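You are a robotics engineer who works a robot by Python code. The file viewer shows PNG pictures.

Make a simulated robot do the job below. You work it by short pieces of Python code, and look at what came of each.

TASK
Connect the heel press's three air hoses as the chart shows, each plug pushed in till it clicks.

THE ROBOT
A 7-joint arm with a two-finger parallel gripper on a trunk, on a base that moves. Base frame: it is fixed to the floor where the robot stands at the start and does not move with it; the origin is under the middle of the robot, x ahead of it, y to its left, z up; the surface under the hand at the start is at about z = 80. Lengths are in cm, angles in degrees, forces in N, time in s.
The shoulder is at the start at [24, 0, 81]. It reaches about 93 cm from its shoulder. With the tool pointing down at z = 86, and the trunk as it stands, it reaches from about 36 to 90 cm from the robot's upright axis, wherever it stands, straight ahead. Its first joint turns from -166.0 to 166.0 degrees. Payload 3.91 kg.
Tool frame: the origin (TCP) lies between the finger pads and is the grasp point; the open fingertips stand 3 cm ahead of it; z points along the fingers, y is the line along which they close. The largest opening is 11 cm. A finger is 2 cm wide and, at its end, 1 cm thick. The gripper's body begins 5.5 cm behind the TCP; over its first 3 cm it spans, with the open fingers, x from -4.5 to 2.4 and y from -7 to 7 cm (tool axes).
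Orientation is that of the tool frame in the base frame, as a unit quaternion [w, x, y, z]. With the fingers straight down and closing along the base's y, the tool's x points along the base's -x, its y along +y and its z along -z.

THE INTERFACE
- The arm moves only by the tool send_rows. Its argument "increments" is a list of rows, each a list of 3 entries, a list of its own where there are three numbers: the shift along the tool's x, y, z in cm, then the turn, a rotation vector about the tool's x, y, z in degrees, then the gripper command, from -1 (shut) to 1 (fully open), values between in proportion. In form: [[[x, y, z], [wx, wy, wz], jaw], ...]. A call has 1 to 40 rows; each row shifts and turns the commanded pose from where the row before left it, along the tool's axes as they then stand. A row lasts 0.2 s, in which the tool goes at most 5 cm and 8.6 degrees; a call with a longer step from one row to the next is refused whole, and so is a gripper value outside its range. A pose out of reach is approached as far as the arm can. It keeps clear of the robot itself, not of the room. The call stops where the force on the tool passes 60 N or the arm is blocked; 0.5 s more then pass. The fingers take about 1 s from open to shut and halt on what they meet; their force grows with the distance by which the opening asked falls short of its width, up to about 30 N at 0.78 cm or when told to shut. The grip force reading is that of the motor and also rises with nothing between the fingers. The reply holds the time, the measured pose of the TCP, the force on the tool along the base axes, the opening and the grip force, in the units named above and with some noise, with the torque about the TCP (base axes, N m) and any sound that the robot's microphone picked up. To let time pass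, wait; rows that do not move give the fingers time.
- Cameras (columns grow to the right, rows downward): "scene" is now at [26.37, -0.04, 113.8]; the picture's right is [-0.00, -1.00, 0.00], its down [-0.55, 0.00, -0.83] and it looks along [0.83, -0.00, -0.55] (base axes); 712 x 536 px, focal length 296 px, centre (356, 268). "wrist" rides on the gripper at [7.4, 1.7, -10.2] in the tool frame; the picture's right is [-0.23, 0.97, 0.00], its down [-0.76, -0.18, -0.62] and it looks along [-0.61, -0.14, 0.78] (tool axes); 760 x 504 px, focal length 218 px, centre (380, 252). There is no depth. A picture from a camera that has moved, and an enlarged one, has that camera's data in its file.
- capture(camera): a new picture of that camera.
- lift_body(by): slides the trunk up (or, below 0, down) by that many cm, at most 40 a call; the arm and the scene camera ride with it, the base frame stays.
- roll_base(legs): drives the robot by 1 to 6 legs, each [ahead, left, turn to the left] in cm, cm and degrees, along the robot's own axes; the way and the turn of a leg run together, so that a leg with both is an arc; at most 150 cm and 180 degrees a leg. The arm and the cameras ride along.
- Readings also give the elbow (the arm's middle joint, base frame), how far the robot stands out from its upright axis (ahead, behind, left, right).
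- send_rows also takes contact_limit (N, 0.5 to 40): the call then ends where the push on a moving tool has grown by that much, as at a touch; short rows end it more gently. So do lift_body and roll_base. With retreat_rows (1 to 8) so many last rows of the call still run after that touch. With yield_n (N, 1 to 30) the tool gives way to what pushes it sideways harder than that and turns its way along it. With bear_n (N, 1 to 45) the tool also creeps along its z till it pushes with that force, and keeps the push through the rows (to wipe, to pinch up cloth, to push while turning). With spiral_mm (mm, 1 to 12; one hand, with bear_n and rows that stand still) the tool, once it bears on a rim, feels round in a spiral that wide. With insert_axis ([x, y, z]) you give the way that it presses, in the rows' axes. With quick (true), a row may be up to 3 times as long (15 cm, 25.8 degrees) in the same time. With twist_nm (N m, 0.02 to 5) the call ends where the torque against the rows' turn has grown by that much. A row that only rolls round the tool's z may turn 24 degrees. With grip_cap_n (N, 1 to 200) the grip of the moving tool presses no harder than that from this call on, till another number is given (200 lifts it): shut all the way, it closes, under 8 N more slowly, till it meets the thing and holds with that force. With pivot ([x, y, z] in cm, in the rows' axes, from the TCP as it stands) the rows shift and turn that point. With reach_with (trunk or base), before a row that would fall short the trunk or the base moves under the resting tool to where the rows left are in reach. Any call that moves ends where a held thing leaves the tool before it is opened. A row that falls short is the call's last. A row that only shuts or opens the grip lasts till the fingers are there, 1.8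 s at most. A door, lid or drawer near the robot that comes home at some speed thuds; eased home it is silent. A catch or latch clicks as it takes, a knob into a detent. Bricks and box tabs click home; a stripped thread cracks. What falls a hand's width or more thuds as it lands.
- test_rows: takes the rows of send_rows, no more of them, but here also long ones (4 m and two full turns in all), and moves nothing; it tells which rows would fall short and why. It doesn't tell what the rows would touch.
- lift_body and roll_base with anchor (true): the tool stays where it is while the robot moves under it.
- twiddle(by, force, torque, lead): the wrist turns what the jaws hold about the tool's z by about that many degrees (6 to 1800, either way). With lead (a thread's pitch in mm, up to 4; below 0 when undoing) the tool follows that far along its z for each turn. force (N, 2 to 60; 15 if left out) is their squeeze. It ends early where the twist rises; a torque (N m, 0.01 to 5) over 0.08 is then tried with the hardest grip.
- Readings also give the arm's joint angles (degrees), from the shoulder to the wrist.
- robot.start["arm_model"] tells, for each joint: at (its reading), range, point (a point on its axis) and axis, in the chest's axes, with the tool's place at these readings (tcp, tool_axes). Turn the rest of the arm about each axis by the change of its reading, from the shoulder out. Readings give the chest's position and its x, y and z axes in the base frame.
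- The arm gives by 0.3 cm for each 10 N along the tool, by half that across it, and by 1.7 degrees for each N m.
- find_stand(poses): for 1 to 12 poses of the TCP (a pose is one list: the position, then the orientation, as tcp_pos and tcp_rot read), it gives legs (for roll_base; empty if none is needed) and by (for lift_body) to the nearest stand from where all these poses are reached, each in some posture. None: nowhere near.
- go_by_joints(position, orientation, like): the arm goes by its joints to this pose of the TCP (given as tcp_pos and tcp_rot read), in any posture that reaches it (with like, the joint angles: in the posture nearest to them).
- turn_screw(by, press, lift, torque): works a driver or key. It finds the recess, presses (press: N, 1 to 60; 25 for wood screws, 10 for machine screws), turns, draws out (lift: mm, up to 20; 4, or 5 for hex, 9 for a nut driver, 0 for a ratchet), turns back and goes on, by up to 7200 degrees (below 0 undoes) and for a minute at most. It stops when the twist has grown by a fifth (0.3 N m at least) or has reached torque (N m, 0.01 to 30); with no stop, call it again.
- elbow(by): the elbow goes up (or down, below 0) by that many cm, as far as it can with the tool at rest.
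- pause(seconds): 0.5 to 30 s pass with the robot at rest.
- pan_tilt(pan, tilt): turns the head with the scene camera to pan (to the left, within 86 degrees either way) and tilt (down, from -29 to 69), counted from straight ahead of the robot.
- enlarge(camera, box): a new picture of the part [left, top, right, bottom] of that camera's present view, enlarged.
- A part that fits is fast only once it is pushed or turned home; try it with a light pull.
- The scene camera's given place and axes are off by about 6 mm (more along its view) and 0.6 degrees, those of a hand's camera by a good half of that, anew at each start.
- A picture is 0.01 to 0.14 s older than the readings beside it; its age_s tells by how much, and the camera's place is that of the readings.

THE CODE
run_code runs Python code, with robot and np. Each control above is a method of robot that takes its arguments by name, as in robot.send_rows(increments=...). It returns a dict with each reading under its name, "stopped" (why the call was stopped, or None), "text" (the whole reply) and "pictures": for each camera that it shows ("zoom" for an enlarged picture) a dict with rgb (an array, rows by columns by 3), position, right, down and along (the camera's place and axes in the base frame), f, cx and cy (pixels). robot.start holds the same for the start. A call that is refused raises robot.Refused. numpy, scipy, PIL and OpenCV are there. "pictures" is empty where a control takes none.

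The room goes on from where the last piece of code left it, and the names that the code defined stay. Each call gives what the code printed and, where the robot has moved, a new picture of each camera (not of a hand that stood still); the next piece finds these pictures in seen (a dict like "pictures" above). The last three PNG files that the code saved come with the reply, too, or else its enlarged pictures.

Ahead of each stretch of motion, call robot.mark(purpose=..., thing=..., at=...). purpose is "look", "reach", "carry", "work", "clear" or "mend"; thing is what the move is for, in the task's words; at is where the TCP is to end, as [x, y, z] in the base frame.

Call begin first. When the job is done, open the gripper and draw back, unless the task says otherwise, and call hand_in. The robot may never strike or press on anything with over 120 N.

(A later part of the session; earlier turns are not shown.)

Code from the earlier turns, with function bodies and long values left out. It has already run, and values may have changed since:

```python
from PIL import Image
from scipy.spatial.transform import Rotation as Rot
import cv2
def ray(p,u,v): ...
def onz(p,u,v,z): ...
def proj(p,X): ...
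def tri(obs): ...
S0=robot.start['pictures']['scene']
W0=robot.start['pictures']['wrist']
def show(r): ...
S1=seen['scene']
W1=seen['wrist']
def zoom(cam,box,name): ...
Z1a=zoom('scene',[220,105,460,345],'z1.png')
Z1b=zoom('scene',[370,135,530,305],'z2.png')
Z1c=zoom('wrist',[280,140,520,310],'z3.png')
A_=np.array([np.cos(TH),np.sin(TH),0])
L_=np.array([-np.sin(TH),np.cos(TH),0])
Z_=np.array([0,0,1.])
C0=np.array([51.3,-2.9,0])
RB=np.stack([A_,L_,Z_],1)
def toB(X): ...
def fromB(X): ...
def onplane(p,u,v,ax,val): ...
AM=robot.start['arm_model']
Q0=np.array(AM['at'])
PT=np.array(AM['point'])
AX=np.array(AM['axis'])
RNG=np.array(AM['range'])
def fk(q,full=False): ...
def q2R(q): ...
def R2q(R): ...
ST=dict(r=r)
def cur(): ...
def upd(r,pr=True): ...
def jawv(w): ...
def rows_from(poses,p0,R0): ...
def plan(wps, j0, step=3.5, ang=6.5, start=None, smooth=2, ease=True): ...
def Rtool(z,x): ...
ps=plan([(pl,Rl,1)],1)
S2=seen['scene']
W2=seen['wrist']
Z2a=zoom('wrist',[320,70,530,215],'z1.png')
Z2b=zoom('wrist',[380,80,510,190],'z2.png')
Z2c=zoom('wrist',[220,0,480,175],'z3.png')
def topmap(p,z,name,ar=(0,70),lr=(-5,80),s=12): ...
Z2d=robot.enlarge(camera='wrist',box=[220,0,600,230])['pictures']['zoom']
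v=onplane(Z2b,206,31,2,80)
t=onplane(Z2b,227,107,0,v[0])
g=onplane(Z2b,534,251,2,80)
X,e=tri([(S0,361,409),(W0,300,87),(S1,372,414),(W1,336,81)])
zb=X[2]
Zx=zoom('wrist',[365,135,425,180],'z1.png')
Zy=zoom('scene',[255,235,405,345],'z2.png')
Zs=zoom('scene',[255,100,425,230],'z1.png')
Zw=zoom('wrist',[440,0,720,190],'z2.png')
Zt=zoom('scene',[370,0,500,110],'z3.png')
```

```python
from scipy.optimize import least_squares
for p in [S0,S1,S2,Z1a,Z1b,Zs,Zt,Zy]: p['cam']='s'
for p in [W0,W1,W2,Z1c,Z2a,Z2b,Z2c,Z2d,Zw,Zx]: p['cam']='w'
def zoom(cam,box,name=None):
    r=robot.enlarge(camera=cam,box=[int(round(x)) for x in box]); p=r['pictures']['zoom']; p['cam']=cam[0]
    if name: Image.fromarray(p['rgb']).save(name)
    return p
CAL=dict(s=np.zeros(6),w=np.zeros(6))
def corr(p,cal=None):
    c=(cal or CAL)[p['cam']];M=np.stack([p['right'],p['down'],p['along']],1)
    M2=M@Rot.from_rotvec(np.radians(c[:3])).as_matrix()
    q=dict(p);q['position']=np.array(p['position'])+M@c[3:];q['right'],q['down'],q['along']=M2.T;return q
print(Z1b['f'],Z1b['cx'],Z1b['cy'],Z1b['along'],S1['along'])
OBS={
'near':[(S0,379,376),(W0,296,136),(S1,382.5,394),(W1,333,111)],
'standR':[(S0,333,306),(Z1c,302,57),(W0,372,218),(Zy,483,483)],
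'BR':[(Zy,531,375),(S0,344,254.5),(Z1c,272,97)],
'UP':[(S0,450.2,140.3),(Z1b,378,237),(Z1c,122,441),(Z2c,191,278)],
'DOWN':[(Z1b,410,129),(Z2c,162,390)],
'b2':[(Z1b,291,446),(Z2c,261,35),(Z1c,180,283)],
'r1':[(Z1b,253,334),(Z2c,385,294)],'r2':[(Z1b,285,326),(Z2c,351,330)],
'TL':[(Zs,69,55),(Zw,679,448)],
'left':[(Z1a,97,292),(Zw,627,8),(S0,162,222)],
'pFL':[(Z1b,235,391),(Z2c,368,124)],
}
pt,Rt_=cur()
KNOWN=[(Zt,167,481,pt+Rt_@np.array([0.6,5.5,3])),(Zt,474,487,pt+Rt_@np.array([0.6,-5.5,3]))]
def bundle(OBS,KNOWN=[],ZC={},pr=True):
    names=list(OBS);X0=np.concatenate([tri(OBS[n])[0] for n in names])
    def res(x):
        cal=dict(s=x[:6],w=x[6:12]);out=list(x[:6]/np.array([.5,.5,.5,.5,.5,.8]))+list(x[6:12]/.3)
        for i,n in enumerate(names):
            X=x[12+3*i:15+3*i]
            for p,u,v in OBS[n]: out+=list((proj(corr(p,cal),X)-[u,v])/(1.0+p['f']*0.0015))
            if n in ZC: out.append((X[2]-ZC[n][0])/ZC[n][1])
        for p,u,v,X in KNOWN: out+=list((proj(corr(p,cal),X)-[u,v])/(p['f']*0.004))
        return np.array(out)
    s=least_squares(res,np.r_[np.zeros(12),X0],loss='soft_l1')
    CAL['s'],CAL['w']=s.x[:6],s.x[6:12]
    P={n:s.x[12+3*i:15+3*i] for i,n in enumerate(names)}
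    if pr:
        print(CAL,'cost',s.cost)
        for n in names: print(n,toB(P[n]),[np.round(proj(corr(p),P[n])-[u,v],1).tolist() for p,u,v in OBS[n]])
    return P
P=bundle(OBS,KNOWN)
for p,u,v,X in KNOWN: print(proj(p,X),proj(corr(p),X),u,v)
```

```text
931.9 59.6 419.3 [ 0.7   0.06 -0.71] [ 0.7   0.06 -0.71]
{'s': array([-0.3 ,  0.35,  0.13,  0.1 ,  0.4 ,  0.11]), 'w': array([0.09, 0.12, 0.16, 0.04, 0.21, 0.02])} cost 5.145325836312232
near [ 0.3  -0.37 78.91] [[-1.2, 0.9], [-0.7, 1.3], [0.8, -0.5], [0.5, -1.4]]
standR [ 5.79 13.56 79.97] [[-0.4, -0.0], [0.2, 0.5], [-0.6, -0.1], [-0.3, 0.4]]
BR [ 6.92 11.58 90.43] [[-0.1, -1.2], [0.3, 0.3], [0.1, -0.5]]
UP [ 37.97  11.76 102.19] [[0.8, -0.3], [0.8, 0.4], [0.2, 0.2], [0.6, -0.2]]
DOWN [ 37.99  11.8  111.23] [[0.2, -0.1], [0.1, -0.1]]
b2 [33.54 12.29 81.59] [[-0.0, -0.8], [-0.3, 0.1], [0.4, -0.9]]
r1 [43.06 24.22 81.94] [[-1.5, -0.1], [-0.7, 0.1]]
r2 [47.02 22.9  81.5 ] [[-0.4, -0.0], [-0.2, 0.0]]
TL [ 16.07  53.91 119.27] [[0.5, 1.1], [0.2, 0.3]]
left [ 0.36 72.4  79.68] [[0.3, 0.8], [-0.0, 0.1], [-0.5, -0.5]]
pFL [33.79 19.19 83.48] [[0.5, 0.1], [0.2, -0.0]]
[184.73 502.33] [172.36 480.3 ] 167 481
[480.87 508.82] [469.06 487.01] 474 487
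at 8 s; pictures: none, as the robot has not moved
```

```python
def Rz(d): return Rot.from_euler('z',d,degrees=True).as_matrix()
def chestB(a,l,h,z): # bench coords, h: heading relative to bench inward
    return np.array([a,l,0])+Rz(h)@np.array([14,0,z]),Rz(h)
def jac(q):
    R=np.eye(3);t=np.zeros(3);axs=[];pts=[]
    for i in range(7):
        ax=AX[i]/np.linalg.norm(AX[i]);axs.append(R@ax);pts.append(R@PT[i]+t)
        Ri=Rot.from_rotvec(ax*np.radians(q[i]-Q0[i])).as_matrix();t=t+R@(PT[i]-Ri@PT[i]);R=R@Ri
    p=R@np.array(AM['tcp'])+t;Rt=R@np.array(AM['tool_axes']).T
    J=np.array([np.r_[np.cross(axs[i],p-pts[i]),axs[i]*20] for i in range(7)]).T
    return p,Rt,J,np.array(pts)
def ik(q,p,R,ch,it=60):
    c,Rc=ch;pc=Rc.T@(np.array(p)-c);Rr=Rc.T@R;q=np.array(q,float)
    for _ in range(it):
        pp,RR,J,pts=jac(q);e=np.r_[pc-pp,20*Rot.from_matrix(Rr@RR.T).as_rotvec()]
        if np.linalg.norm(e)<0.01: break
        e*=min(1,5/np.linalg.norm(e));Wt=np.ones(7)
        for k in range(3):
            Jw=J*Wt;dq=np.degrees(Wt*(Jw.T@np.linalg.solve(Jw@Jw.T+0.5*np.eye(6),e)))
            bad=((q+dq<RNG[:,0])&(dq<0))|((q+dq>RNG[:,1])&(dq>0))
            if not bad.any(): break
            Wt[bad]=0
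        q=np.clip(q+dq,RNG[:,0],RNG[:,1])
    pp,RR,J,pts=jac(q);e=np.r_[pc-pp,20*Rot.from_matrix(Rr@RR.T).as_rotvec()]
    return q,np.linalg.norm(e),pts@Rc.T+c
# check: does min-norm IK reproduce the last move?
ch0=(np.array([14.,0,112.9]),np.eye(3));q=np.array([55.3,124,-48.1,101.4,136.7,-115,70.6])
for p_,R_,j_ in ps: q,e,pts=ik(q,p_,R_,ch0)
print(q,e,pts[3],' real',ST['r']['joint angles'])
lean=np.radians(17.3);bd=np.array([-np.sin(lean),0,-np.cos(lean)]);TOP=np.array([16.2,32.7,119.4])
psi=np.radians(22)
zt=bd*np.cos(psi)+np.array([0,1,0])*np.sin(psi);RG=Rtool(zt,[0,-1,0]);G=TOP+bd*1.0
CC=np.array([13.2,32.7,80])
def chartpose(a,l,phi,dz):
    return np.array([a,l,80+dz])+Rz(phi)@(G-CC),Rz(phi)@RG
way=[(13.2,32.7,0,0),(13.2,32.7,0,4),(14,20,0,11),(16,0,0,12),(19,-15,-15,12),(24,-28,-45,12),(31,-39,-75,12),(36,-45,-90,10),(36,-45,-90,0)]
for base in [(-34,-18,0),(-34,-12,0),(-31,-15,0)]:
    ch=chestB(*base,116);q=np.array(ST['r']['joint angles']);q[0]-=41
    print(base)
    for w in way:
        p_,R_=chartpose(*w);q,e,pts=ik(q,p_,R_,ch);print(w,q.round(0),round(e,1),'elb',pts[3].round(0))
```

```text
[  43.18  116.37  -68.17   61.89   95.41 -100.44   24.5 ] 0.00010876138277557636 [ 49.34 -19.28 130.06]  real [42.9, 115.7, -67.3, 62.5, 94.3, -101.3, 24.9]
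(-34, -18, 0)
(13.2, 32.7, 0, 0) [-12.  95. -65.  87. 106. -90.  17.] 0.0 elb [ 24.  -7. 121.]
(13.2, 32.7, 0, 4) [-14.  99. -63.  83. 108. -93.  17.] 0.0 elb [ 24.  -7. 123.]
(14, 20, 0, 11) [   1.  101.  -51.   94.  118. -101.   20.] 0.0 elb [ 25. -16. 125.]
(16, 0, 0, 12) [  24.   93.  -37.  107.  130. -113.   18.] 0.0 elb [ 23. -31. 121.]
(19, -15, -15, 12) [  53.   94.  -38.  107.  137. -115.    9.] 0.0 elb [ 13. -45. 121.]
(24, -28, -45, 12) [  72.   95.  -41.   99.  128. -115.    8.] 0.0 elb [  3. -51. 122.]
(31, -39, -75, 12) [  77.   97.  -45.   86.  114. -111.   13.] 0.0 elb [  0. -52. 123.]
(36, -45, -90, 10) [  77.   98.  -50.   78.  105. -106.   15.] 0.0 elb [  1. -52. 123.]
(36, -45, -90, 0) [  81.   87.  -55.   90.  100. -100.   15.] 0.0 elb [ -1. -53. 116.]
(-34, -12, 0)
(13.2, 32.7, 0, 0) [ -3.  94. -62.  97. 108. -91.  19.] 0.0 elb [ 26.  -7. 120.]
(13.2, 32.7, 0, 4) [ -5.  97. -60.  93. 111. -94.  19.] 0.0 elb [ 25.  -6. 122.]
(14, 20, 0, 11) [   9.   99.  -47.  101.  122. -103.   21.] 0.0 elb [ 25. -15. 124.]
(16, 0, 0, 12) [  36.   94.  -38.  109.  137. -113.   12.] 0.0 elb [ 20. -31. 121.]
(19, -15, -15, 12) [  65.   98.  -43.  105.  141. -115.   -4.] 0.0 elb [  7. -43. 123.]
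(24, -28, -45, 12) [  79.   99.  -47.   93.  130. -115.   -5.] 0.0 elb [ -1. -46. 124.]
(31, -39, -75, 12) [  81.  102.  -52.   76.  117. -109.    0.] 0.0 elb [ -2. -46. 126.]
(36, -45, -90, 10) [  79.  103.  -57.   66.  109. -104.    3.] 0.0 elb [ -0. -45. 126.]
(36, -45, -90, 0) [ 84.  93. -61.  79. 105. -97.   4.] 0.0 elb [ -3. -47. 119.]
(-31, -15, 0)
(13.2, 32.7, 0, 0) [ -8.  95. -64.  96. 107. -89.  23.] 0.0 elb [ 28.  -7. 121.]
(13.2, 32.7, 0, 4) [-10.  98. -61.  92. 110. -92.  23.] 0.0 elb [ 27.  -6. 123.]
(14, 20, 0, 11) [   5.  100.  -48.  101.  121. -101.   25.] 0.0 elb [ 28. -15. 125.]
(16, 0, 0, 12) [  27.   92.  -33.  113.  135. -114.   23.] 0.0 elb [ 26. -30. 120.]
(19, -15, -15, 12) [  61.   95.  -38.  111.  142. -114.    6.] 0.0 elb [ 12. -45. 122.]
(24, -28, -45, 12) [  79.   96.  -42.  101.  132. -115.    4.] 0.0 elb [  2. -49. 122.]
(31, -39, -75, 12) [  83.   98.  -47.   86.  117. -111.    8.] 0.0 elb [ -0. -50. 124.]
(36, -45, -90, 10) [  82.   99.  -52.   78.  108. -106.   11.] 0.0 elb [  1. -50. 124.]
(36, -45, -90, 0) [  87.   88.  -57.   90.  103. -100.   11.] 0.0 elb [ -2. -51. 117.]
at 8 s; pictures: none, as the robot has not moved
```

```python
robot.mark(purpose='look',thing='free room on the side table',at=[85.5,-7.6,129.9])
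r=upd(robot.pan_tilt(pan=-68,tilt=52))
```

```text
stopped None
clock: 10.2
tcp_pos: [85.42, -7.63, 129.89]
tcp_rot: [0.189, 0.001, 0.982, -0.001]
ft_force: [0.1, -0.8, -0.5]
wrist_torque: [-0.01, 0.05, -0.01]
grip_width: 11.01
grasp_force: 0.0
joint angles: [43.1, 115.7, -67.2, 62.7, 94.3, -101.2, 25.1]
elbow: [49.54, -19.69, 129.98]
trunk travel left (down, up): [-64.5, 3.7]
robot x, y, heading: [-0.04, 0.1, -0.2]
stands out: [87.5, 34.0, 34.0, 34.0]
chest position: [14.0, 0.05, 112.99]
chest axes: [[1.0, 0.0, 0.0], [0.0, 1.0, 0.0], [0.0, 0.0, 1.0]]
head pan, tilt: [-68.0, 51.9]
tcpB [ 28.72  19.02 129.89] elbowB [  9.78 -13.76 129.98]
at 10 s; pictures: scene, wrist
```

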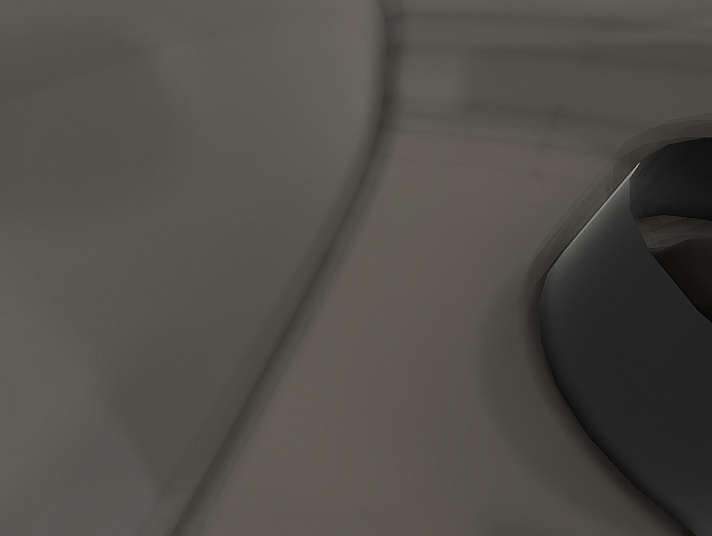

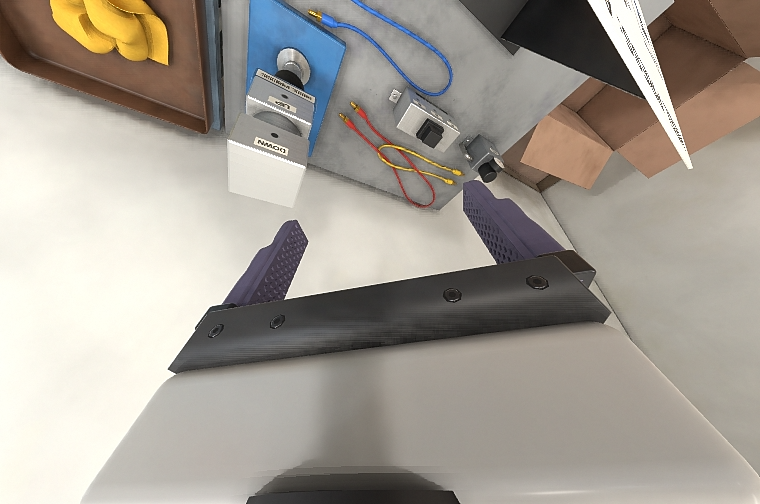

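```python
def swivel(q,p,R,ch,dz):
    # raise elbow by dz through null-space
    q=np.array(q,float);z0=jac(q)[3][3][2]
    for _ in range(200):
        pp,RR,J,pts=jac(q);n=np.linalg.svd(J)[2][-1];g=jac(q+n)[3][3][2]-pts[3][2]
        e=z0+dz-pts[3][2]
        if abs(e)<0.2 or abs(g)<0.01: break
        q2=q+n*np.sign(g*e)*1.0
        if (q2<RNG[:,0]).any() or (q2>RNG[:,1]).any(): break
        q,_,_=ik(q2,p,R,ch)
    return ik(q,p,R,ch)
def segd(P,a,b):
    d=b-a;t=np.clip((P-a)@d/(d@d),0,1);return np.linalg.norm(P-a-t[:,None]*d,axis=1).min()
gl,gs=np.meshgrid(np.linspace(-21.3,21.3,23),np.linspace(0,30.3,16))
CP=np.r_[TOP+gl.reshape(-1,1)*np.array([0,1,0])+gs.reshape(-1,1)*bd,[[a,32.7+l,80] for a in (5.8,20.6) for l in np.linspace(-19,19,10)],[[20.3-6*t,32.7+l,80+30*t] for t in np.linspace(0,1,8) for l in(-14,14)]]
def boxd(P,lo,hi): return np.linalg.norm(np.maximum(0,np.maximum(np.array(lo)-P,P-np.array(hi))),axis=1).min()
def simchart(base,z,way,up,q=None,pr=True):
    ch=chestB(*base,z)
    if q is None: q=np.array([-12,95,-65,87,106,-90,17.])
    p_,R_=chartpose(*way[0]);q,e,pts=ik(q,p_,R_,ch);q,e,pts=swivel(q,p_,R_,ch,up)
    for i in range(len(way)-1):
        for t in np.linspace(0,1,7)[1:]:
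            w=np.array(way[i])*(1-t)+np.array(way[i+1])*t
            p_,R_=chartpose(*w);q,e,pts=ik(q,p_,R_,ch)
            if t in(0.5,1):
                Pw=(CP-CC)@Rz(w[2]).T+[w[0],w[1],80+w[3]]
                print(w.round(0),q.round(0),round(e,1),'elb',pts[3].round(0),'ua %.0f fa %.0f sh %.0f press %.0f'%(segd(Pw,pts[1],pts[3]),segd(Pw,pts[3],pts[5]),segd(Pw,pts[1]-[0,0,30],pts[1]+[0,0,30]),boxd(Pw,[35,4,80],[62,21,117])))
way=[(13.2,32.7,0,0),(13.2,32.7,0,4),(15,20,0,11),(19,0,0,12),(22,-15,-8,12),(27,-29,-40,12),(32,-40,-75,12),(36,-45,-90,10),(36,-45,-90,0)]
simchart((-34,-16,0),116,way,10)
```

```text
[13. 33.  0.  2.] [ -4. 114. -80.  89. 128. -75.   9.] 0.0 elb [ 22. -10. 131.] ua 24 fa 15 sh 32 press 14
[13. 33.  0.  4.] [ -4. 115. -79.  86. 129. -77.   9.] 0.0 elb [ 22. -10. 132.] ua 23 fa 15 sh 32 press 14
[14. 26.  0.  8.] [  6. 117. -72.  92. 133. -81.   8.] 0.0 elb [ 22. -16. 133.] ua 21 fa 13 sh 28 press 14
[15. 20.  0. 11.] [ 15. 117. -65.  95. 137. -86.   7.] 0.0 elb [ 21. -21. 134.] ua 19 fa 12 sh 24 press 13
[17. 10.  0. 12.] [ 30. 113. -58. 101. 140. -92.   3.] 0.0 elb [ 20. -29. 132.] ua 16 fa 9 sh 21 press 11
[19.  0.  0. 12.] [  42.  108.  -52.  103.  141. -101.   -3.] 0.0 elb [ 17. -36. 129.] ua 14 fa 7 sh 22 press 9
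[20. -8. -4. 12.] [  51.  104.  -49.  103.  141. -106.   -6.] 0.0 elb [ 14. -41. 127.] ua 13 fa 5 sh 22 press 6
[ 22. -15.  -8.  12.] [  58.  101.  -47.  100.  140. -113.  -10.] 0.0 elb [ 11. -44. 125.] ua 12 fa 5 sh 24 press 3
[ 24. -22. -24.  12.] [  67.  100.  -47.   96.  135. -114.   -8.] 0.0 elb [  6. -47. 125.] ua 11 fa 4 sh 27 press 7
[ 27. -29. -40.  12.] [  73.  100.  -48.   90.  129. -114.   -6.] 0.0 elb [  3. -49. 124.] ua 11 fa 4 sh 29 press 13
[ 30. -34. -58.  12.] [  77.  101.  -50.   85.  123. -111.   -2.] 0.0 elb [  0. -49. 125.] ua 12 fa 4 sh 30 press 22
[ 32. -40. -75.  12.] [  80.  102.  -52.   80.  118. -107.    5.] 0.0 elb [ -1. -50. 126.] ua 13 fa 4 sh 31 press 32
[ 34. -42. -82.  11.] [  80.  102.  -55.   77.  114. -104.    7.] 0.0 elb [ -1. -50. 126.] ua 15 fa 6 sh 32 press 37
[ 36. -45. -90.  10.] [  80.  103.  -57.   74.  111. -102.   10.] 0.0 elb [ -1. -50. 126.] ua 16 fa 7 sh 34 press 42
[ 36. -45. -90.   5.] [ 82.  97. -59.  81. 109. -98.  11.] 0.0 elb [ -2. -51. 122.] ua 17 fa 8 sh 34 press 42
[ 36. -45. -90.   0.] [ 84.  93. -62.  86. 106. -95.  11.] 0.0 elb [ -3. -51. 119.] ua 18 fa 10 sh 34 press 42
at 10 s; pictures: none, as the robot has not moved
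```

```python
def baseB(r):
    x,y,h=r['robot x, y, heading'];b=toB([x,y,0]);return b[0],b[1],h+41.4
B0=baseB(ST['r']);print(B0)
def report(tag,q,e,pts,w):
    Pw=(CP-CC)@Rz(w[2]).T+[w[0],w[1],80+w[3]]
    print(tag,np.round(w,0),q.round(0),round(e,1),'elb',pts[3].round(0),'ua %.0f fa %.0f sh %.0f press %.0f'%(segd(Pw,pts[1],pts[3]),segd(Pw,pts[3],pts[5]),segd(Pw,pts[1]-[0,0,30],pts[1]+[0,0,30]),boxd(Pw,[35,4,80],[62,21,117])))
def armseg(q,ch,way):
    for i in range(len(way)-1):
        for t in np.linspace(0,1,7)[1:]:
            w=np.array(way[i])*(1-t)+np.array(way[i+1])*t
            p_,R_=chartpose(*w);q,e,pts=ik(q,p_,R_,ch)
            if t in(0.5,1): report('arm',q,e,pts,w)
    return q
def baseseg(q,b0,b1,w0,z):
    rel=Rz(-b0[2])@np.array([w0[0]-b0[0],w0[1]-b0[1],0])
    for t in np.linspace(0,1,6)[1:]:
        b=np.array(b0)*(1-t)+np.array(b1)*t;c=Rz(b[2])@rel+[b[0],b[1],0];w=(c[0],c[1],w0[2]+b[2]-b0[2],w0[3])
        p_,R_=chartpose(*w);q,e,pts=ik(q,p_,R_,chestB(*b,z));report('base',q,e,pts,w)
    return w
pc,Rc=cur();pcB,RcB=toB(pc),RB.T@Rc
ch=chestB(*B0,113);q=np.array(ST['r']['joint angles'])
pre=G-RG[:,2]*0-bd*9
for p_,R_,j_ in plan([(pre,RG,0),(G,RG,0)],1,start=(pcB,RcB)): q,e,pts=ik(q,p_,R_,ch)
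report('grasp',q,e,pts,(13.2,32.7,0,0));qg=q.copy()
w1=[(13.2,32.7,0,0),(13.2,32.7,0,4),(10,22,-5,10),(6,12,-12,12)]
q=armseg(q,ch,w1)
B1=(-35,-26,-12)
w=baseseg(q,B0,B1,w1[-1],113)
q=armseg(q,chestB(*B1,113),[w,(35,-46,-90,10),(35,-46,-90,0)])
```

```text
(np.float64(-40.49463791079875), np.float64(-31.7014179568249), 41.199999999999996)
grasp [13. 33.  0.  0.] [ 29.  98. -63.  65. 107. -98.  -2.] 0.0 elb [ 12.  -5. 120.] ua 17 fa 8 sh 40 press 14
arm [13. 33.  0.  2.] [  28.  100.  -62.   62.  107. -100.   -2.] 0.0 elb [ 11.  -5. 121.] ua 17 fa 8 sh 40 press 14
arm [13. 33.  0.  4.] [  27.  102.  -61.   59.  108. -101.   -3.] 0.0 elb [ 10.  -4. 122.] ua 16 fa 7 sh 40 press 14
arm [12. 27. -2.  7.] [  35.  103.  -57.   71.  111. -103.    5.] 0.0 elb [ 12.  -9. 123.] ua 15 fa 6 sh 35 press 16
arm [10. 22. -5. 10.] [  42.  104.  -53.   79.  115. -105.   12.] 0.0 elb [ 12. -14. 124.] ua 15 fa 6 sh 30 press 18
arm [ 8. 17. -8. 11.] [  50.  103.  -48.   89.  119. -105.   19.] 0.0 elb [ 12. -19. 123.] ua 14 fa 7 sh 25 press 19
arm [  6.  12. -12.  12.] [  57.  102.  -44.   96.  123. -106.   25.] 0.0 elb [ 12. -23. 123.] ua 12 fa 8 sh 20 press 19
base [ 14.   4. -23.  12.] [  57.  102.  -44.   96.  123. -106.   25.] 0.0 elb [ 13. -32. 123.] ua 12 fa 8 sh 20 press 6
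base [ 21.  -6. -33.  12.] [  57.  102.  -44.   96.  123. -106.   25.] 0.0 elb [ 13. -40. 123.] ua 12 fa 8 sh 20 press 0
base [ 25. -16. -44.  12.] [  57.  102.  -44.   96.  123. -106.   25.] 0.0 elb [ 12. -48. 123.] ua 12 fa 8 sh 20 press 0
base [ 28. -26. -55.  12.] [  57.  102.  -44.   96.  123. -106.   25.] 0.0 elb [  8. -56. 123.] ua 12 fa 8 sh 20 press 13
base [ 28. -37. -65.  12.] [  57.  102.  -44.   96.  123. -106.   25.] 0.0 elb [  3. -62. 123.] ua 12 fa 8 sh 20 press 26
arm [ 31. -42. -78.  11.] [  60.  103.  -47.   93.  117. -104.   28.] 0.0 elb [  2. -63. 123.] ua 15 fa 10 sh 23 press 34
arm [ 35. -46. -90.  10.] [  61.  103.  -50.   89.  111. -101.   31.] 0.0 elb [  1. -63. 123.] ua 18 fa 11 sh 27 press 43
arm [ 35. -46. -90.   5.] [ 63.  98. -53.  96. 108. -98.  32.] 0.0 elb [  0. -65. 120.] ua 19 fa 12 sh 27 press 43
arm [ 35. -46. -90.   0.] [ 65.  93. -56. 101. 105. -95.  33.] 0.0 elb [ -1. -65. 117.] ua 19 fa 13 sh 27 press 43
at 10 s; pictures: none, as the robot has not moved
```

```python
psi=np.radians(16)
zt=bd*np.cos(psi)+np.array([0,1,0])*np.sin(psi);RG=Rtool(zt,[0,-1,0]);G=TOP+bd*1.2
ch=chestB(*B0,113);q=np.array(ST['r']['joint angles'])
pre=G-bd*8
for p_,R_,j_ in plan([(pre,RG,0)],1,start=(pcB,RcB)): q,e,pts=ik(q,p_,R_,ch)
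report('pre',q,e,pts,(13.2,32.7,0,0))
q,e,pts=swivel(q,pre,RG,ch,8);report('pre',q,e,pts,(13.2,32.7,0,0))
for p_,R_,j_ in plan([(G,RG,0)],1,start=(pre,RG)): q,e,pts=ik(q,p_,R_,ch)
report('grasp',q,e,pts,(13.2,32.7,0,0));qg=q.copy()
w1=[(13.2,32.7,0,0),(13.2,32.7,0,4),(10,22,-2,10),(5,10,-8,12)]
q=armseg(q,ch,w1)
B1=(-37,-42,0)
w=baseseg(q,B0,B1,w1[-1],113)
q=armseg(q,chestB(*B1,113),[w,(35,-46,-90,10),(35,-46,-90,0)])
```

```text
pre [13. 33.  0.  0.] [  16.  110.  -65.   35.  106. -112.  -15.] 0.0 elb [  6.   1. 127.] ua 16 fa 14 sh 40 press 14
pre [13. 33.  0.  0.] [  17.  124. -110.   35.  149. -101.  -23.] 0.0 elb [  4.  -0. 132.] ua 21 fa 18 sh 40 press 14
grasp [13. 33.  0.  0.] [  28.  123. -106.   59.  147.  -85.  -18.] 0.0 elb [  7.  -5. 132.] ua 23 fa 15 sh 40 press 14
arm [13. 33.  0.  2.] [  27.  124. -105.   56.  147.  -88.  -18.] 0.0 elb [  6.  -5. 132.] ua 22 fa 14 sh 40 press 14
arm [13. 33.  0.  4.] [  25.  124. -103.   53.  146.  -92.  -17.] 0.0 elb [  6.  -4. 132.] ua 21 fa 13 sh 40 press 14
arm [12. 27. -1.  7.] [ 37. 123. -88.  65. 140. -93. -10.] 0.0 elb [  7. -10. 133.] ua 19 fa 12 sh 35 press 16
arm [10. 22. -2. 10.] [ 47. 123. -77.  73. 140. -96.  -5.] 0.0 elb [  8. -16. 133.] ua 17 fa 10 sh 31 press 18
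arm [ 8. 16. -5. 11.] [ 60. 124. -69.  86. 143. -95.   0.] 0.0 elb [  6. -22. 134.] ua 17 fa 10 sh 25 press 20
arm [ 5. 10. -8. 12.] [ 73. 123. -61.  95. 146. -95.   4.] 0.0 elb [  4. -29. 134.] ua 15 fa 10 sh 19 press 21
base [ 11.   1. -16.  12.] [ 73. 123. -61.  95. 146. -95.   4.] 0.0 elb [  5. -37. 134.] ua 15 fa 10 sh 19 press 11
base [ 16.  -9. -24.  12.] [ 73. 123. -61.  95. 146. -95.   4.] 0.0 elb [  4. -45. 134.] ua 15 fa 10 sh 19 press 4
base [ 20. -19. -33.  12.] [ 73. 123. -61.  95. 146. -95.   4.] 0.0 elb [  3. -54. 134.] ua 15 fa 10 sh 19 press 6
base [ 23. -30. -41.  12.] [ 73. 123. -61.  95. 146. -95.   4.] 0.0 elb [  1. -62. 134.] ua 15 fa 10 sh 19 press 14
base [ 25. -41. -49.  12.] [ 73. 123. -61.  95. 146. -95.   4.] 0.0 elb [ -2. -69. 134.] ua 15 fa 10 sh 19 press 26
arm [ 30. -43. -70.  11.] [ 74. 124. -65.  93. 140. -89.  17.] 0.0 elb [ -2. -69. 134.] ua 18 fa 13 sh 21 press 34
arm [ 35. -46. -90.  10.] [ 73. 124. -68.  90. 132. -85.  33.] 0.0 elb [ -1. -69. 134.] ua 22 fa 17 sh 27 press 43
arm [ 35. -46. -90.   5.] [ 75. 121. -71.  97. 129. -80.  34.] 0.0 elb [ -2. -70. 132.] ua 22 fa 18 sh 27 press 43
arm [ 35. -46. -90.   0.] [ 76. 118. -74. 103. 126. -75.  36.] 0.0 elb [ -2. -72. 131.] ua 23 fa 18 sh 27 press 43
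at 10 s; pictures: none, as the robot has not moved
```

```python
JAW=dict(j=1.0)
def curB():
    p,R=cur();return toB(p),RB.T@R
def mark(purpose,thing,atB): robot.mark(purpose=purpose,thing=thing,at=[round(float(x),1) for x in fromB(atB)])
def chnow():
    r=ST['r'];return toB(r['chest position']),RB.T@np.array(r['chest axes']).T
def predict(ps,pr=True,every=3):
    q=np.array(ST['r']['joint angles']);ch=chnow();out=[]
    for i,(p_,R_,j_) in enumerate(ps):
        q,e,pts=ik(q,p_,R_,ch);out.append((q,e,pts))
        if pr and (i%every==every-1 or i==len(ps)-1): print(i,p_.round(0),q.round(0),'err %.1f'%e,'elb',pts[3].round(0),'wr',pts[5].round(0))
    return out
def go(wps,step=3.5,ang=6.5,dry=False,pr=True,smooth=2,ease=True,tail=0,**kw):
    # waypoints in bench axes: (pos,R,opening in cm or None)
    W=[];j=JAW['j']
    for w in wps:
        if len(w)>2 and w[2] is not None: j=jawv(w[2])
        W.append((np.array(w[0],float),w[1],j))
    ps=plan(W,JAW['j'],step,ang,start=curB(),smooth=smooth,ease=ease)
    rows=rows_from(ps,*curB())+[[[0,0,0],[0,0,0],j]]*tail
    if dry:
        predict(ps);print(len(rows),robot.test_rows(increments=rows[:40])['text']);return ps
    for k in range(0,len(rows),40):
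        r=upd(robot.send_rows(increments=rows[k:k+40],**kw),pr)
        if r['stopped']: break
    JAW['j']=j
    return r
mark('reach','chart stand, which blocks the ports',pre)
r=robot.pan_tilt(pan=0,tilt=42)
go([(pre,RG,4.0)])
r=upd(robot.elbow(by=5))
```

```text
stopped None
clock: 14.6
tcp_pos: [86.77, 9.42, 125.95]
tcp_rot: [0.064, -0.385, 0.9, 0.193]
ft_force: [-0.2, -0.5, 0.3]
wrist_torque: [-0.04, -0.06, 0.03]
grip_width: 3.97
grasp_force: 0.0
joint angles: [15.5, 110.5, -64.8, 33.0, 105.1, -112.4, -15.7]
elbow: [56.75, -5.78, 126.8]
joints allow a turn about the tool's z of: [190.0, -150.0]
trunk travel left (down, up): [-64.5, 3.7]
robot x, y, heading: [-0.04, 0.1, -0.2]
stands out: [92.8, 34.0, 34.0, 34.0]
chest position: [14.02, -0.03, 112.94]
chest axes: [[1.0, 0.0, -0.0001], [0.0, 1.0, 0.0], [0.0001, 0.0, 1.0]]
head pan, tilt: [0.0, 41.9]
tcpB [ 18.46  32.7  125.95] elbowB [  5.99   1.44 126.8 ]
stopped None
clock: 16.0
tcp_pos: [86.75, 9.44, 125.97]
tcp_rot: [0.065, -0.384, 0.9, 0.193]
ft_force: [0.0, 0.4, -0.4]
wrist_torque: [0.0, 0.0, 0.03]
grip_width: 3.97
grasp_force: 0.1
joint angles: [16.9, 122.5, -105.9, 33.6, 144.6, -102.1, -22.7]
elbow: [54.4, -5.9, 131.66]
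trunk travel left (down, up): [-64.5, 3.7]
robot x, y, heading: [-0.04, 0.1, -0.2]
stands out: [92.8, 34.0, 34.0, 34.0]
chest position: [14.05, -0.02, 113.0]
chest axes: [[1.0, 0.0, 0.0002], [0.0, 1.0, -0.0001], [-0.0002, 0.0001, 1.0]]
head pan, tilt: [0.0, 41.9]
tcpB [ 18.43  32.7  125.97] elbowB [  4.31  -0.2  131.66]
at 16 s; pictures: scene, wrist
```

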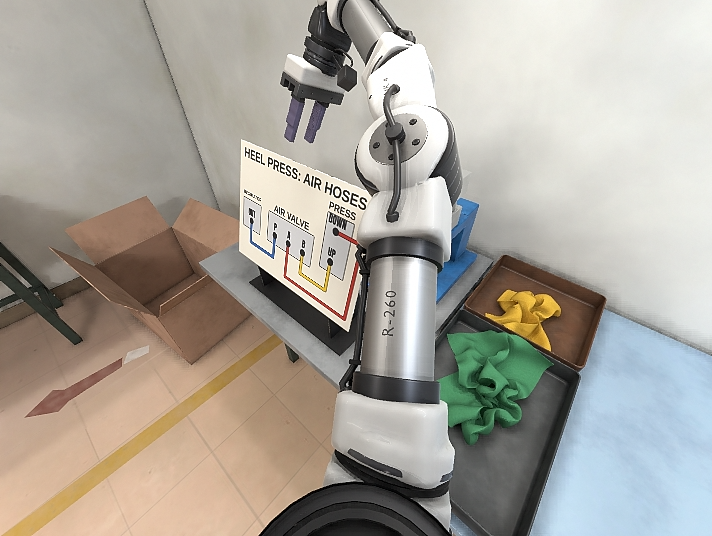

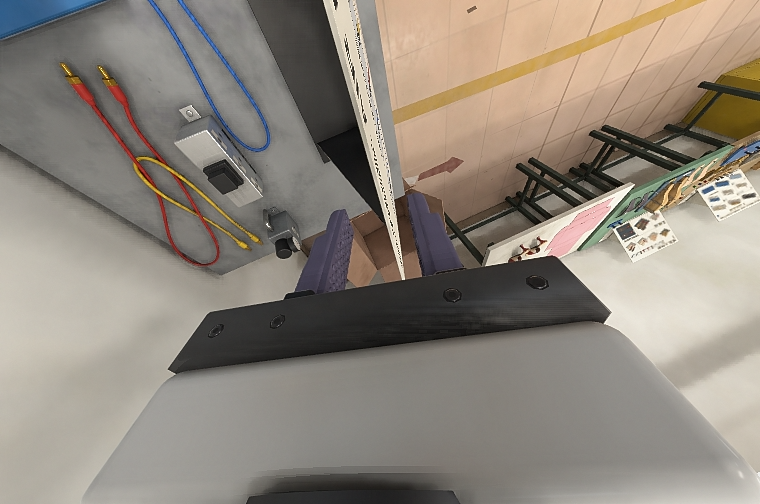

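```python
def grab():
    s=robot.capture(camera='scene')['pictures']['scene'];w=robot.capture(camera='wrist')['pictures']['wrist'];s['cam']='s';w['cam']='w';return s,w
S3,W3=seen['scene'],seen['wrist'];S3['cam']='s';W3['cam']='w'
def pB(p,XB): return proj(corr(p),fromB(XB))
def draw(p,pts,name,col=(0,255,0),lines=[]):
    im=np.ascontiguousarray(p['rgb'].copy())
    for X in pts:
        u,v=pB(p,X);cv2.drawMarker(im,(int(round(u)),int(round(v))),col,cv2.MARKER_CROSS,9,1)
    for a,b in lines:
        cv2.line(im,tuple(int(round(x)) for x in pB(p,a)),tuple(int(round(x)) for x in pB(p,b)),col,1)
    Image.fromarray(im).save(name)
Z3a=zoom('wrist',[270,0,490,290]);draw(Z3a,[TOP+[0,l,0] for l in(-8,-4,0,4,8,21.3)],'z1.png',(255,0,0))
Z3b=zoom('wrist',[150,90,320,275],'z2.png')
Z3c=zoom('scene',[225,80,385,220]);draw(Z3c,[TOP+[0,l,0] for l in(-21.3,0,21.3)],'z3.png',(255,0,0))
```

```text
at 16 s; pictures: z1.png, z2.png, z3.png
```

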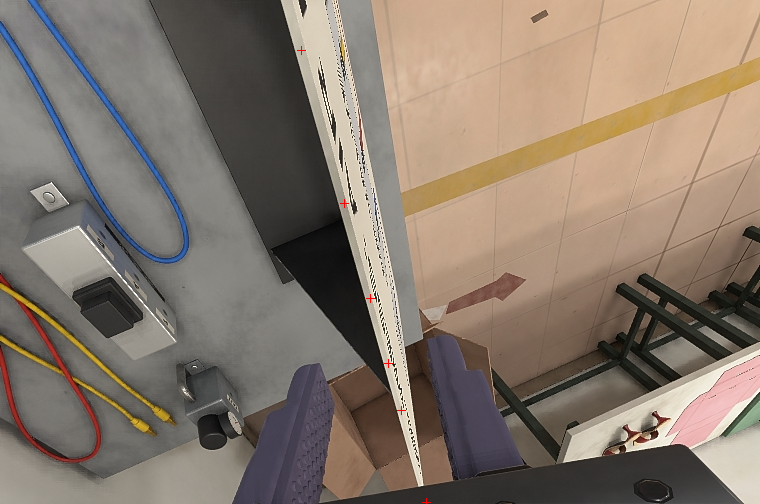

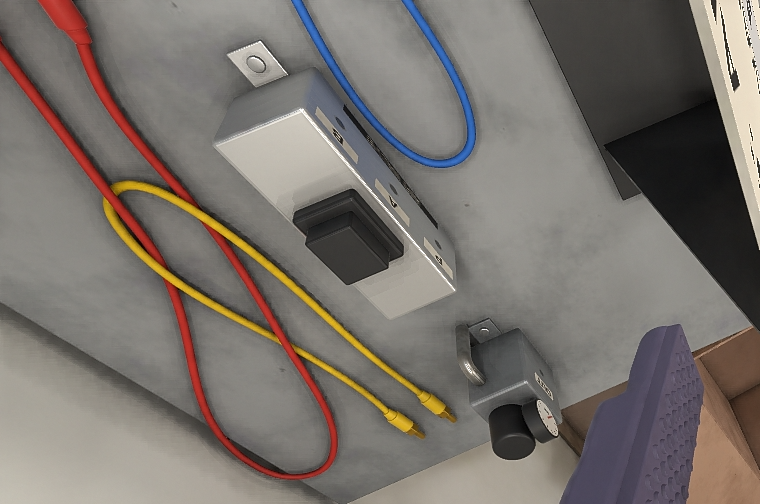

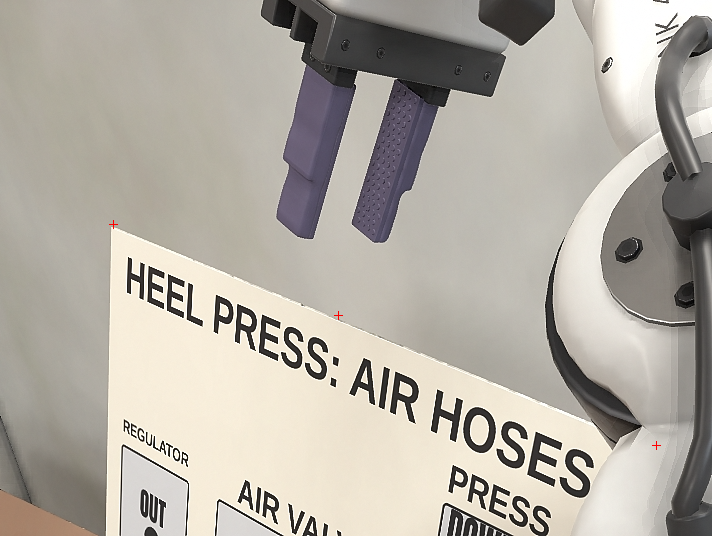

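```python
TOP=np.array([16.3,32.6,119.2]);G=TOP+bd*1.2
mark('reach','chart stand',G)
go([(G,RG,3.0)],step=2.5,pr=False)
def grip(w,n=1,**kw):
    JAW['j']=jawv(w);return upd(robot.send_rows(increments=[[[0,0,0],[0,0,0],JAW['j']]]*n,**kw))
grip(0,3)
G_act=curB()
```

```text
stopped None
clock: 18.7
tcp_pos: [84.76, 11.02, 118.17]
tcp_rot: [0.063, -0.382, 0.901, 0.197]
ft_force: [1.1, 1.4, -0.3]
mean force: [0.33, 0.26, -0.07]
wrist_torque: [0.13, 0.32, -0.15]
grip_width: 0.28
grasp_force: 29.5
joint angles: [29.7, 113.7, -88.5, 59.6, 131.1, -91.5, -10.7]
elbow: [54.35, -13.17, 127.71]
joints allow a turn about the tool's z of: [190.0, -170.0]
trunk travel left (down, up): [-64.5, 3.7]
robot x, y, heading: [-0.04, 0.1, -0.2]
stands out: [90.8, 34.0, 34.0, 34.0]
chest position: [14.06, -0.03, 112.98]
chest axes: [[1.0, 0.0, 0.0], [0.0, 1.0, 0.0], [0.0, 0.0, 1.0]]
head pan, tilt: [0.0, 41.9]
tcpB [ 15.89  32.57 118.17] elbowB [  9.08  -5.69 127.71]
at 19 s; pictures: scene, wrist
```

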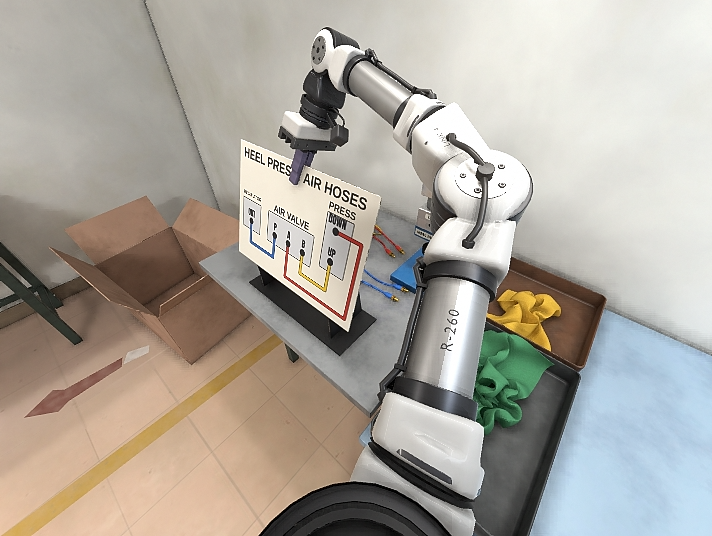

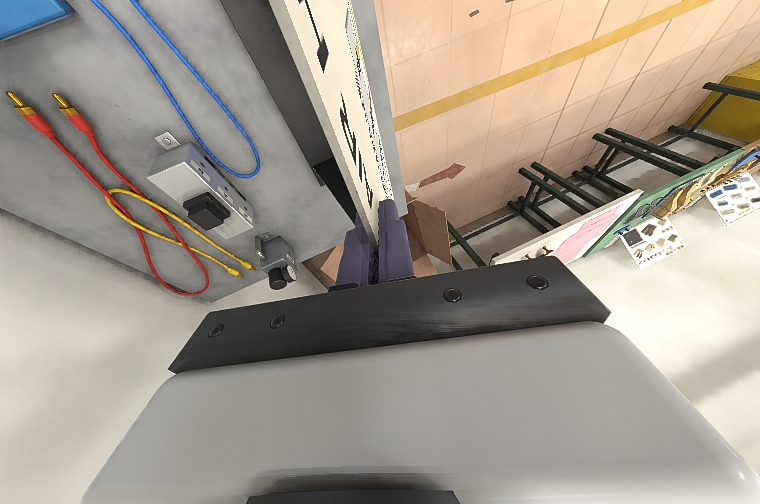

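```python
S4,W4=seen['scene'],seen['wrist'];S4['cam']='s';W4['cam']='w'
Z4b=zoom('wrist',[130,120,310,310]);Z4r=zoom('wrist',[0,70,130,170]);Z4s=zoom('scene',[230,230,410,370])
p,R=curB()
mark('carry','chart stand',p+[0,0,2])
r=go([(p+[0,0,2],R)],step=0.3,tail=2,contact_limit=22)
```

```text
stopped None
clock: 21.1
tcp_pos: [84.88, 10.97, 120.02]
tcp_rot: [0.066, -0.384, 0.901, 0.19]
ft_force: [-0.1, 0.6, -5.8]
mean force: [0.28, -0.15, -5.74]
wrist_torque: [-0.13, -0.12, -0.03]
grip_width: 0.28
grasp_force: 30.1
joint angles: [28.2, 113.2, -84.5, 57.0, 127.5, -94.9, -10.0]
elbow: [54.81, -12.83, 127.32]
joints allow a turn about the tool's z of: [190.0, -160.0]
trunk travel left (down, up): [-64.5, 3.7]
robot x, y, heading: [-0.04, 0.1, -0.2]
stands out: [90.8, 34.0, 34.0, 34.0]
chest position: [13.99, 0.06, 113.04]
chest axes: [[1.0, 0.0, -0.0006], [0.0, 1.0, -0.0001], [0.0006, 0.0001, 1.0]]
head pan, tilt: [0.0, 41.9]
tcpB [ 16.02  32.61 120.02] elbowB [  9.2   -5.13 127.32]
at 21 s; pictures: scene, wrist, 035_zoom.png, 036_zoom.png, 037_zoom.png
```

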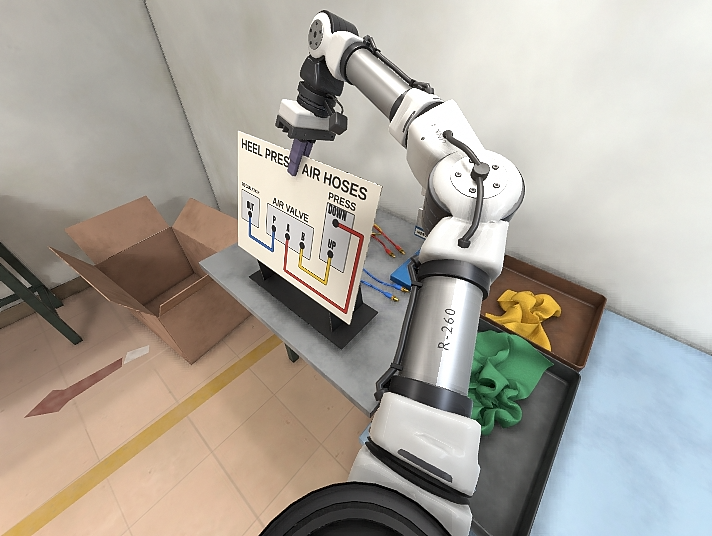

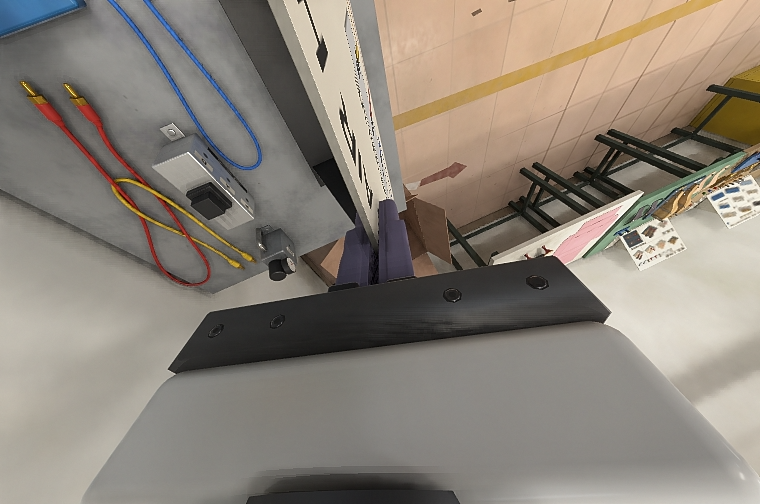

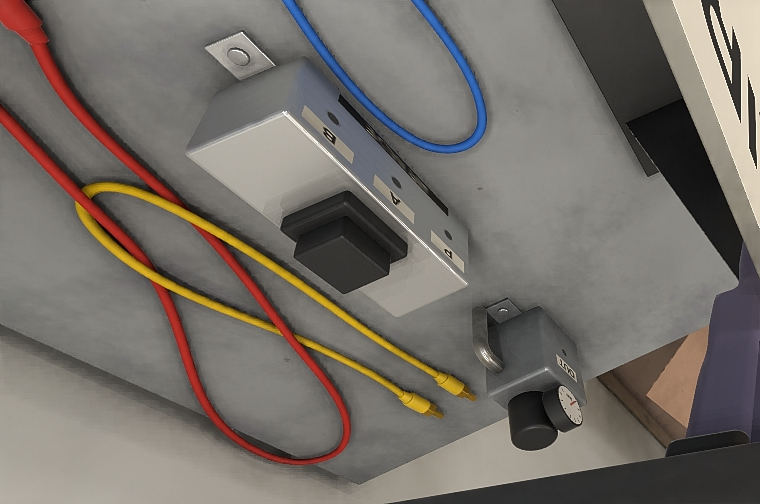

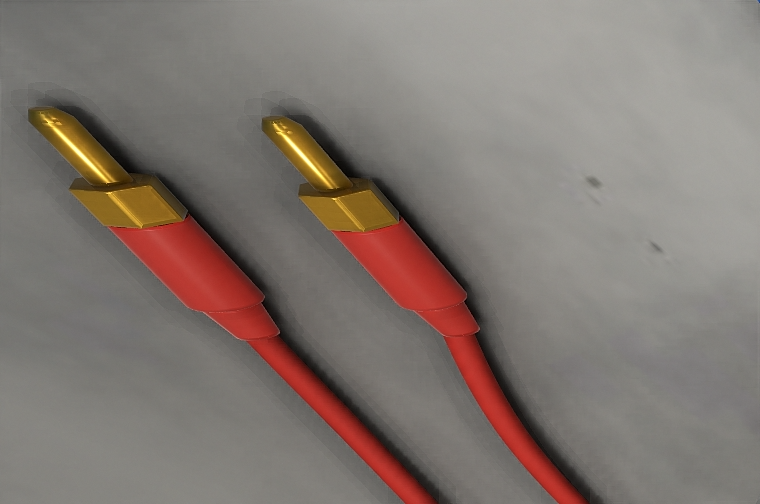

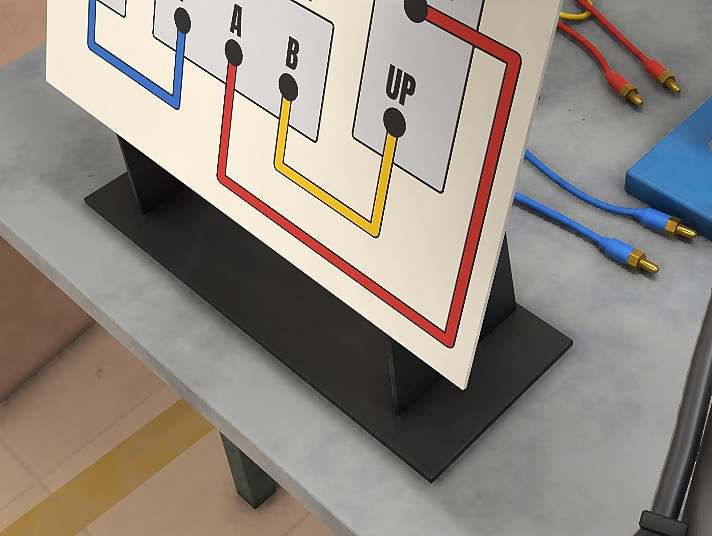

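```python
G=G_act[0].copy();RG=G_act[1].copy()
q=np.array(ST['r']['joint angles']);ch=chestB(*B0,116)
p_,R_=chartpose(13.2,32.7,0,5);q,e,pts=ik(q,p_,R_,ch);report('now',q,e,pts,(13.2,32.7,0,5))
w1=[(13.2,32.7,0,5),(10,22,-3,9),(6,12,-10,10.5)]
q=armseg(q,ch,w1)
Bm=(-44,-40,20);B1=(-36,-38,0)
w=baseseg(q,B0,Bm,w1[-1],116);w=baseseg(q,Bm,B1,w,116)
q=armseg(q,chestB(*B1,116),[w,(35,-46,-90,9),(35,-46,-90,0)])
for n,o in dict(tray=[(S3,581,372),(W1,174,0)],br=[(S3,606,297),(W1,178,275)],br2=[(S3,503,254),(W2,207,134)]).items(): 
    X,e=tri([(corr(p),u,v) for p,u,v in o]);print(n,toB(X),e)
```

```text
now [13. 33.  0.  5.] [ 28. 113. -84.  56. 128. -95. -10.] 0.0 elb [  9.  -5. 130.] ua 19 fa 11 sh 40 press 14
arm [12. 27. -2.  7.] [ 39. 115. -80.  70. 131. -94.  -5.] 0.0 elb [ 10. -11. 132.] ua 19 fa 11 sh 35 press 16
arm [10. 22. -3.  9.] [ 49. 117. -75.  80. 135. -93.  -1.] 0.0 elb [  9. -17. 133.] ua 18 fa 11 sh 30 press 18
arm [ 8. 17. -6. 10.] [ 60. 118. -69.  91. 137. -91.   4.] 0.0 elb [  8. -23. 134.] ua 18 fa 11 sh 25 press 19
arm [  6.  12. -10.  10.] [ 70. 118. -64.  99. 140. -91.   8.] 0.0 elb [  6. -28. 134.] ua 17 fa 12 sh 20 press 20
base [  8.   7. -14.  10.] [ 70. 118. -64.  99. 140. -91.   8.] 0.0 elb [  6. -33. 134.] ua 17 fa 12 sh 20 press 15
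base [ 11.   1. -18.  10.] [ 70. 118. -64.  99. 140. -91.   8.] 0.0 elb [  5. -38. 134.] ua 17 fa 12 sh 20 press 11
base [ 12.  -4. -23.  10.] [ 70. 118. -64.  99. 140. -91.   8.] 0.0 elb [  4. -44. 134.] ua 17 fa 12 sh 20 press 8
base [ 14. -10. -27.  10.] [ 70. 118. -64.  99. 140. -91.   8.] 0.0 elb [  2. -49. 134.] ua 17 fa 12 sh 20 press 6
base [ 15. -16. -31.  10.] [ 70. 118. -64.  99. 140. -91.   8.] 0.0 elb [  1. -54. 134.] ua 17 fa 12 sh 20 press 8
base [ 18. -20. -35.  10.] [ 70. 118. -64.  99. 140. -91.   8.] 0.0 elb [  1. -56. 134.] ua 17 fa 12 sh 20 press 8
base [ 21. -24. -39.  10.] [ 70. 118. -64.  99. 140. -91.   8.] 0.0 elb [  2. -59. 134.] ua 17 fa 12 sh 20 press 9
base [ 24. -28. -43.  10.] [ 70. 118. -64.  99. 140. -91.   8.] 0.0 elb [  2. -61. 134.] ua 17 fa 12 sh 20 press 12
base [ 26. -32. -47.  10.] [ 70. 118. -64.  99. 140. -91.   8.] 0.0 elb [  2. -64. 134.] ua 17 fa 12 sh 20 press 17
base [ 28. -36. -51.  10.] [ 70. 118. -64.  99. 140. -91.   8.] 0.0 elb [  2. -66. 134.] ua 17 fa 12 sh 20 press 22
arm [ 31. -41. -71.  10.] [ 76. 120. -67.  98. 137. -86.  17.] 0.0 elb [ -2. -67. 135.] ua 19 fa 14 sh 22 press 32
arm [ 35. -46. -90.   9.] [ 80. 122. -71.  96. 134. -80.  28.] 0.0 elb [ -3. -67. 136.] ua 22 fa 17 sh 26 press 43
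arm [ 35. -46. -90.   4.] [ 81. 120. -74. 101. 131. -75.  29.] 0.0 elb [ -4. -68. 135.] ua 22 fa 18 sh 26 press 43
arm [ 35. -46. -90.   0.] [ 82. 117. -78. 106. 127. -71.  29.] 0.0 elb [ -4. -69. 133.] ua 23 fa 18 sh 26 press 43
tray [ -4.57 -14.98 120.64] [6.66, 6.66]
br [ 72.02 -31.63  82.73] [2.91, 2.91]
br2 [62.11 -2.9  85.98] [0.01, 0.01]
at 21 s; pictures: none, as the robot has not moved
```

```python
mark('carry','chart stand, to the side table',chartpose(35,-46,-90,0)[0])
upd(robot.lift_body(by=3.3),False)
go([chartpose(10,22,-3,10)+(None,),chartpose(6,12,-10,11.5)+(None,)],step=2.5,ang=4)
def leg(b0,b1,arc=False):
    d=Rz(-b0[2])@np.array([b1[0]-b0[0],b1[1]-b0[1],0]);t=b1[2]-b0[2]
    if arc and abs(t)>0.1:
        h=np.radians(t)/2;d=Rz(-t/2)@d*h/np.sin(h)
    return [float(d[0]),float(d[1]),float(t)]
b=baseB(ST['r']);print(leg(b,Bm),leg(b,Bm,True))
```

```text
stopped None
clock: 25.0
tcp_pos: [65.19, -0.14, 129.57]
tcp_rot: [0.077, -0.304, 0.93, 0.193]
ft_force: [-0.2, 0.0, -6.4]
wrist_torque: [-0.15, -0.09, -0.03]
grip_width: 0.28
grasp_force: 29.9
joint angles: [65.6, 110.9, -57.8, 98.2, 133.7, -97.3, 13.7]
elbow: [40.54, -28.72, 131.09]
joints allow a turn about the tool's z of: [40.0, -200.0]
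trunk travel left (down, up): [-67.8, 0.4]
robot x, y, heading: [-0.04, 0.1, -0.2]
stands out: [70.4, 34.0, 34.0, 35.7]
chest position: [14.05, 0.01, 116.56]
chest axes: [[1.0, 0.0, -0.0003], [0.0, 1.0, 0.0001], [0.0003, -0.0001, 1.0]]
head pan, tilt: [0.0, 41.9]
tcpB [  8.59  11.26 129.57] elbowB [  9.   -26.48 131.09]
[-8.103675222762465, -3.9350317899228258, -21.199999999999996] [-7.283009079746362, -5.389254112267508, -21.199999999999996]
at 25 s; pictures: scene, wrist
```

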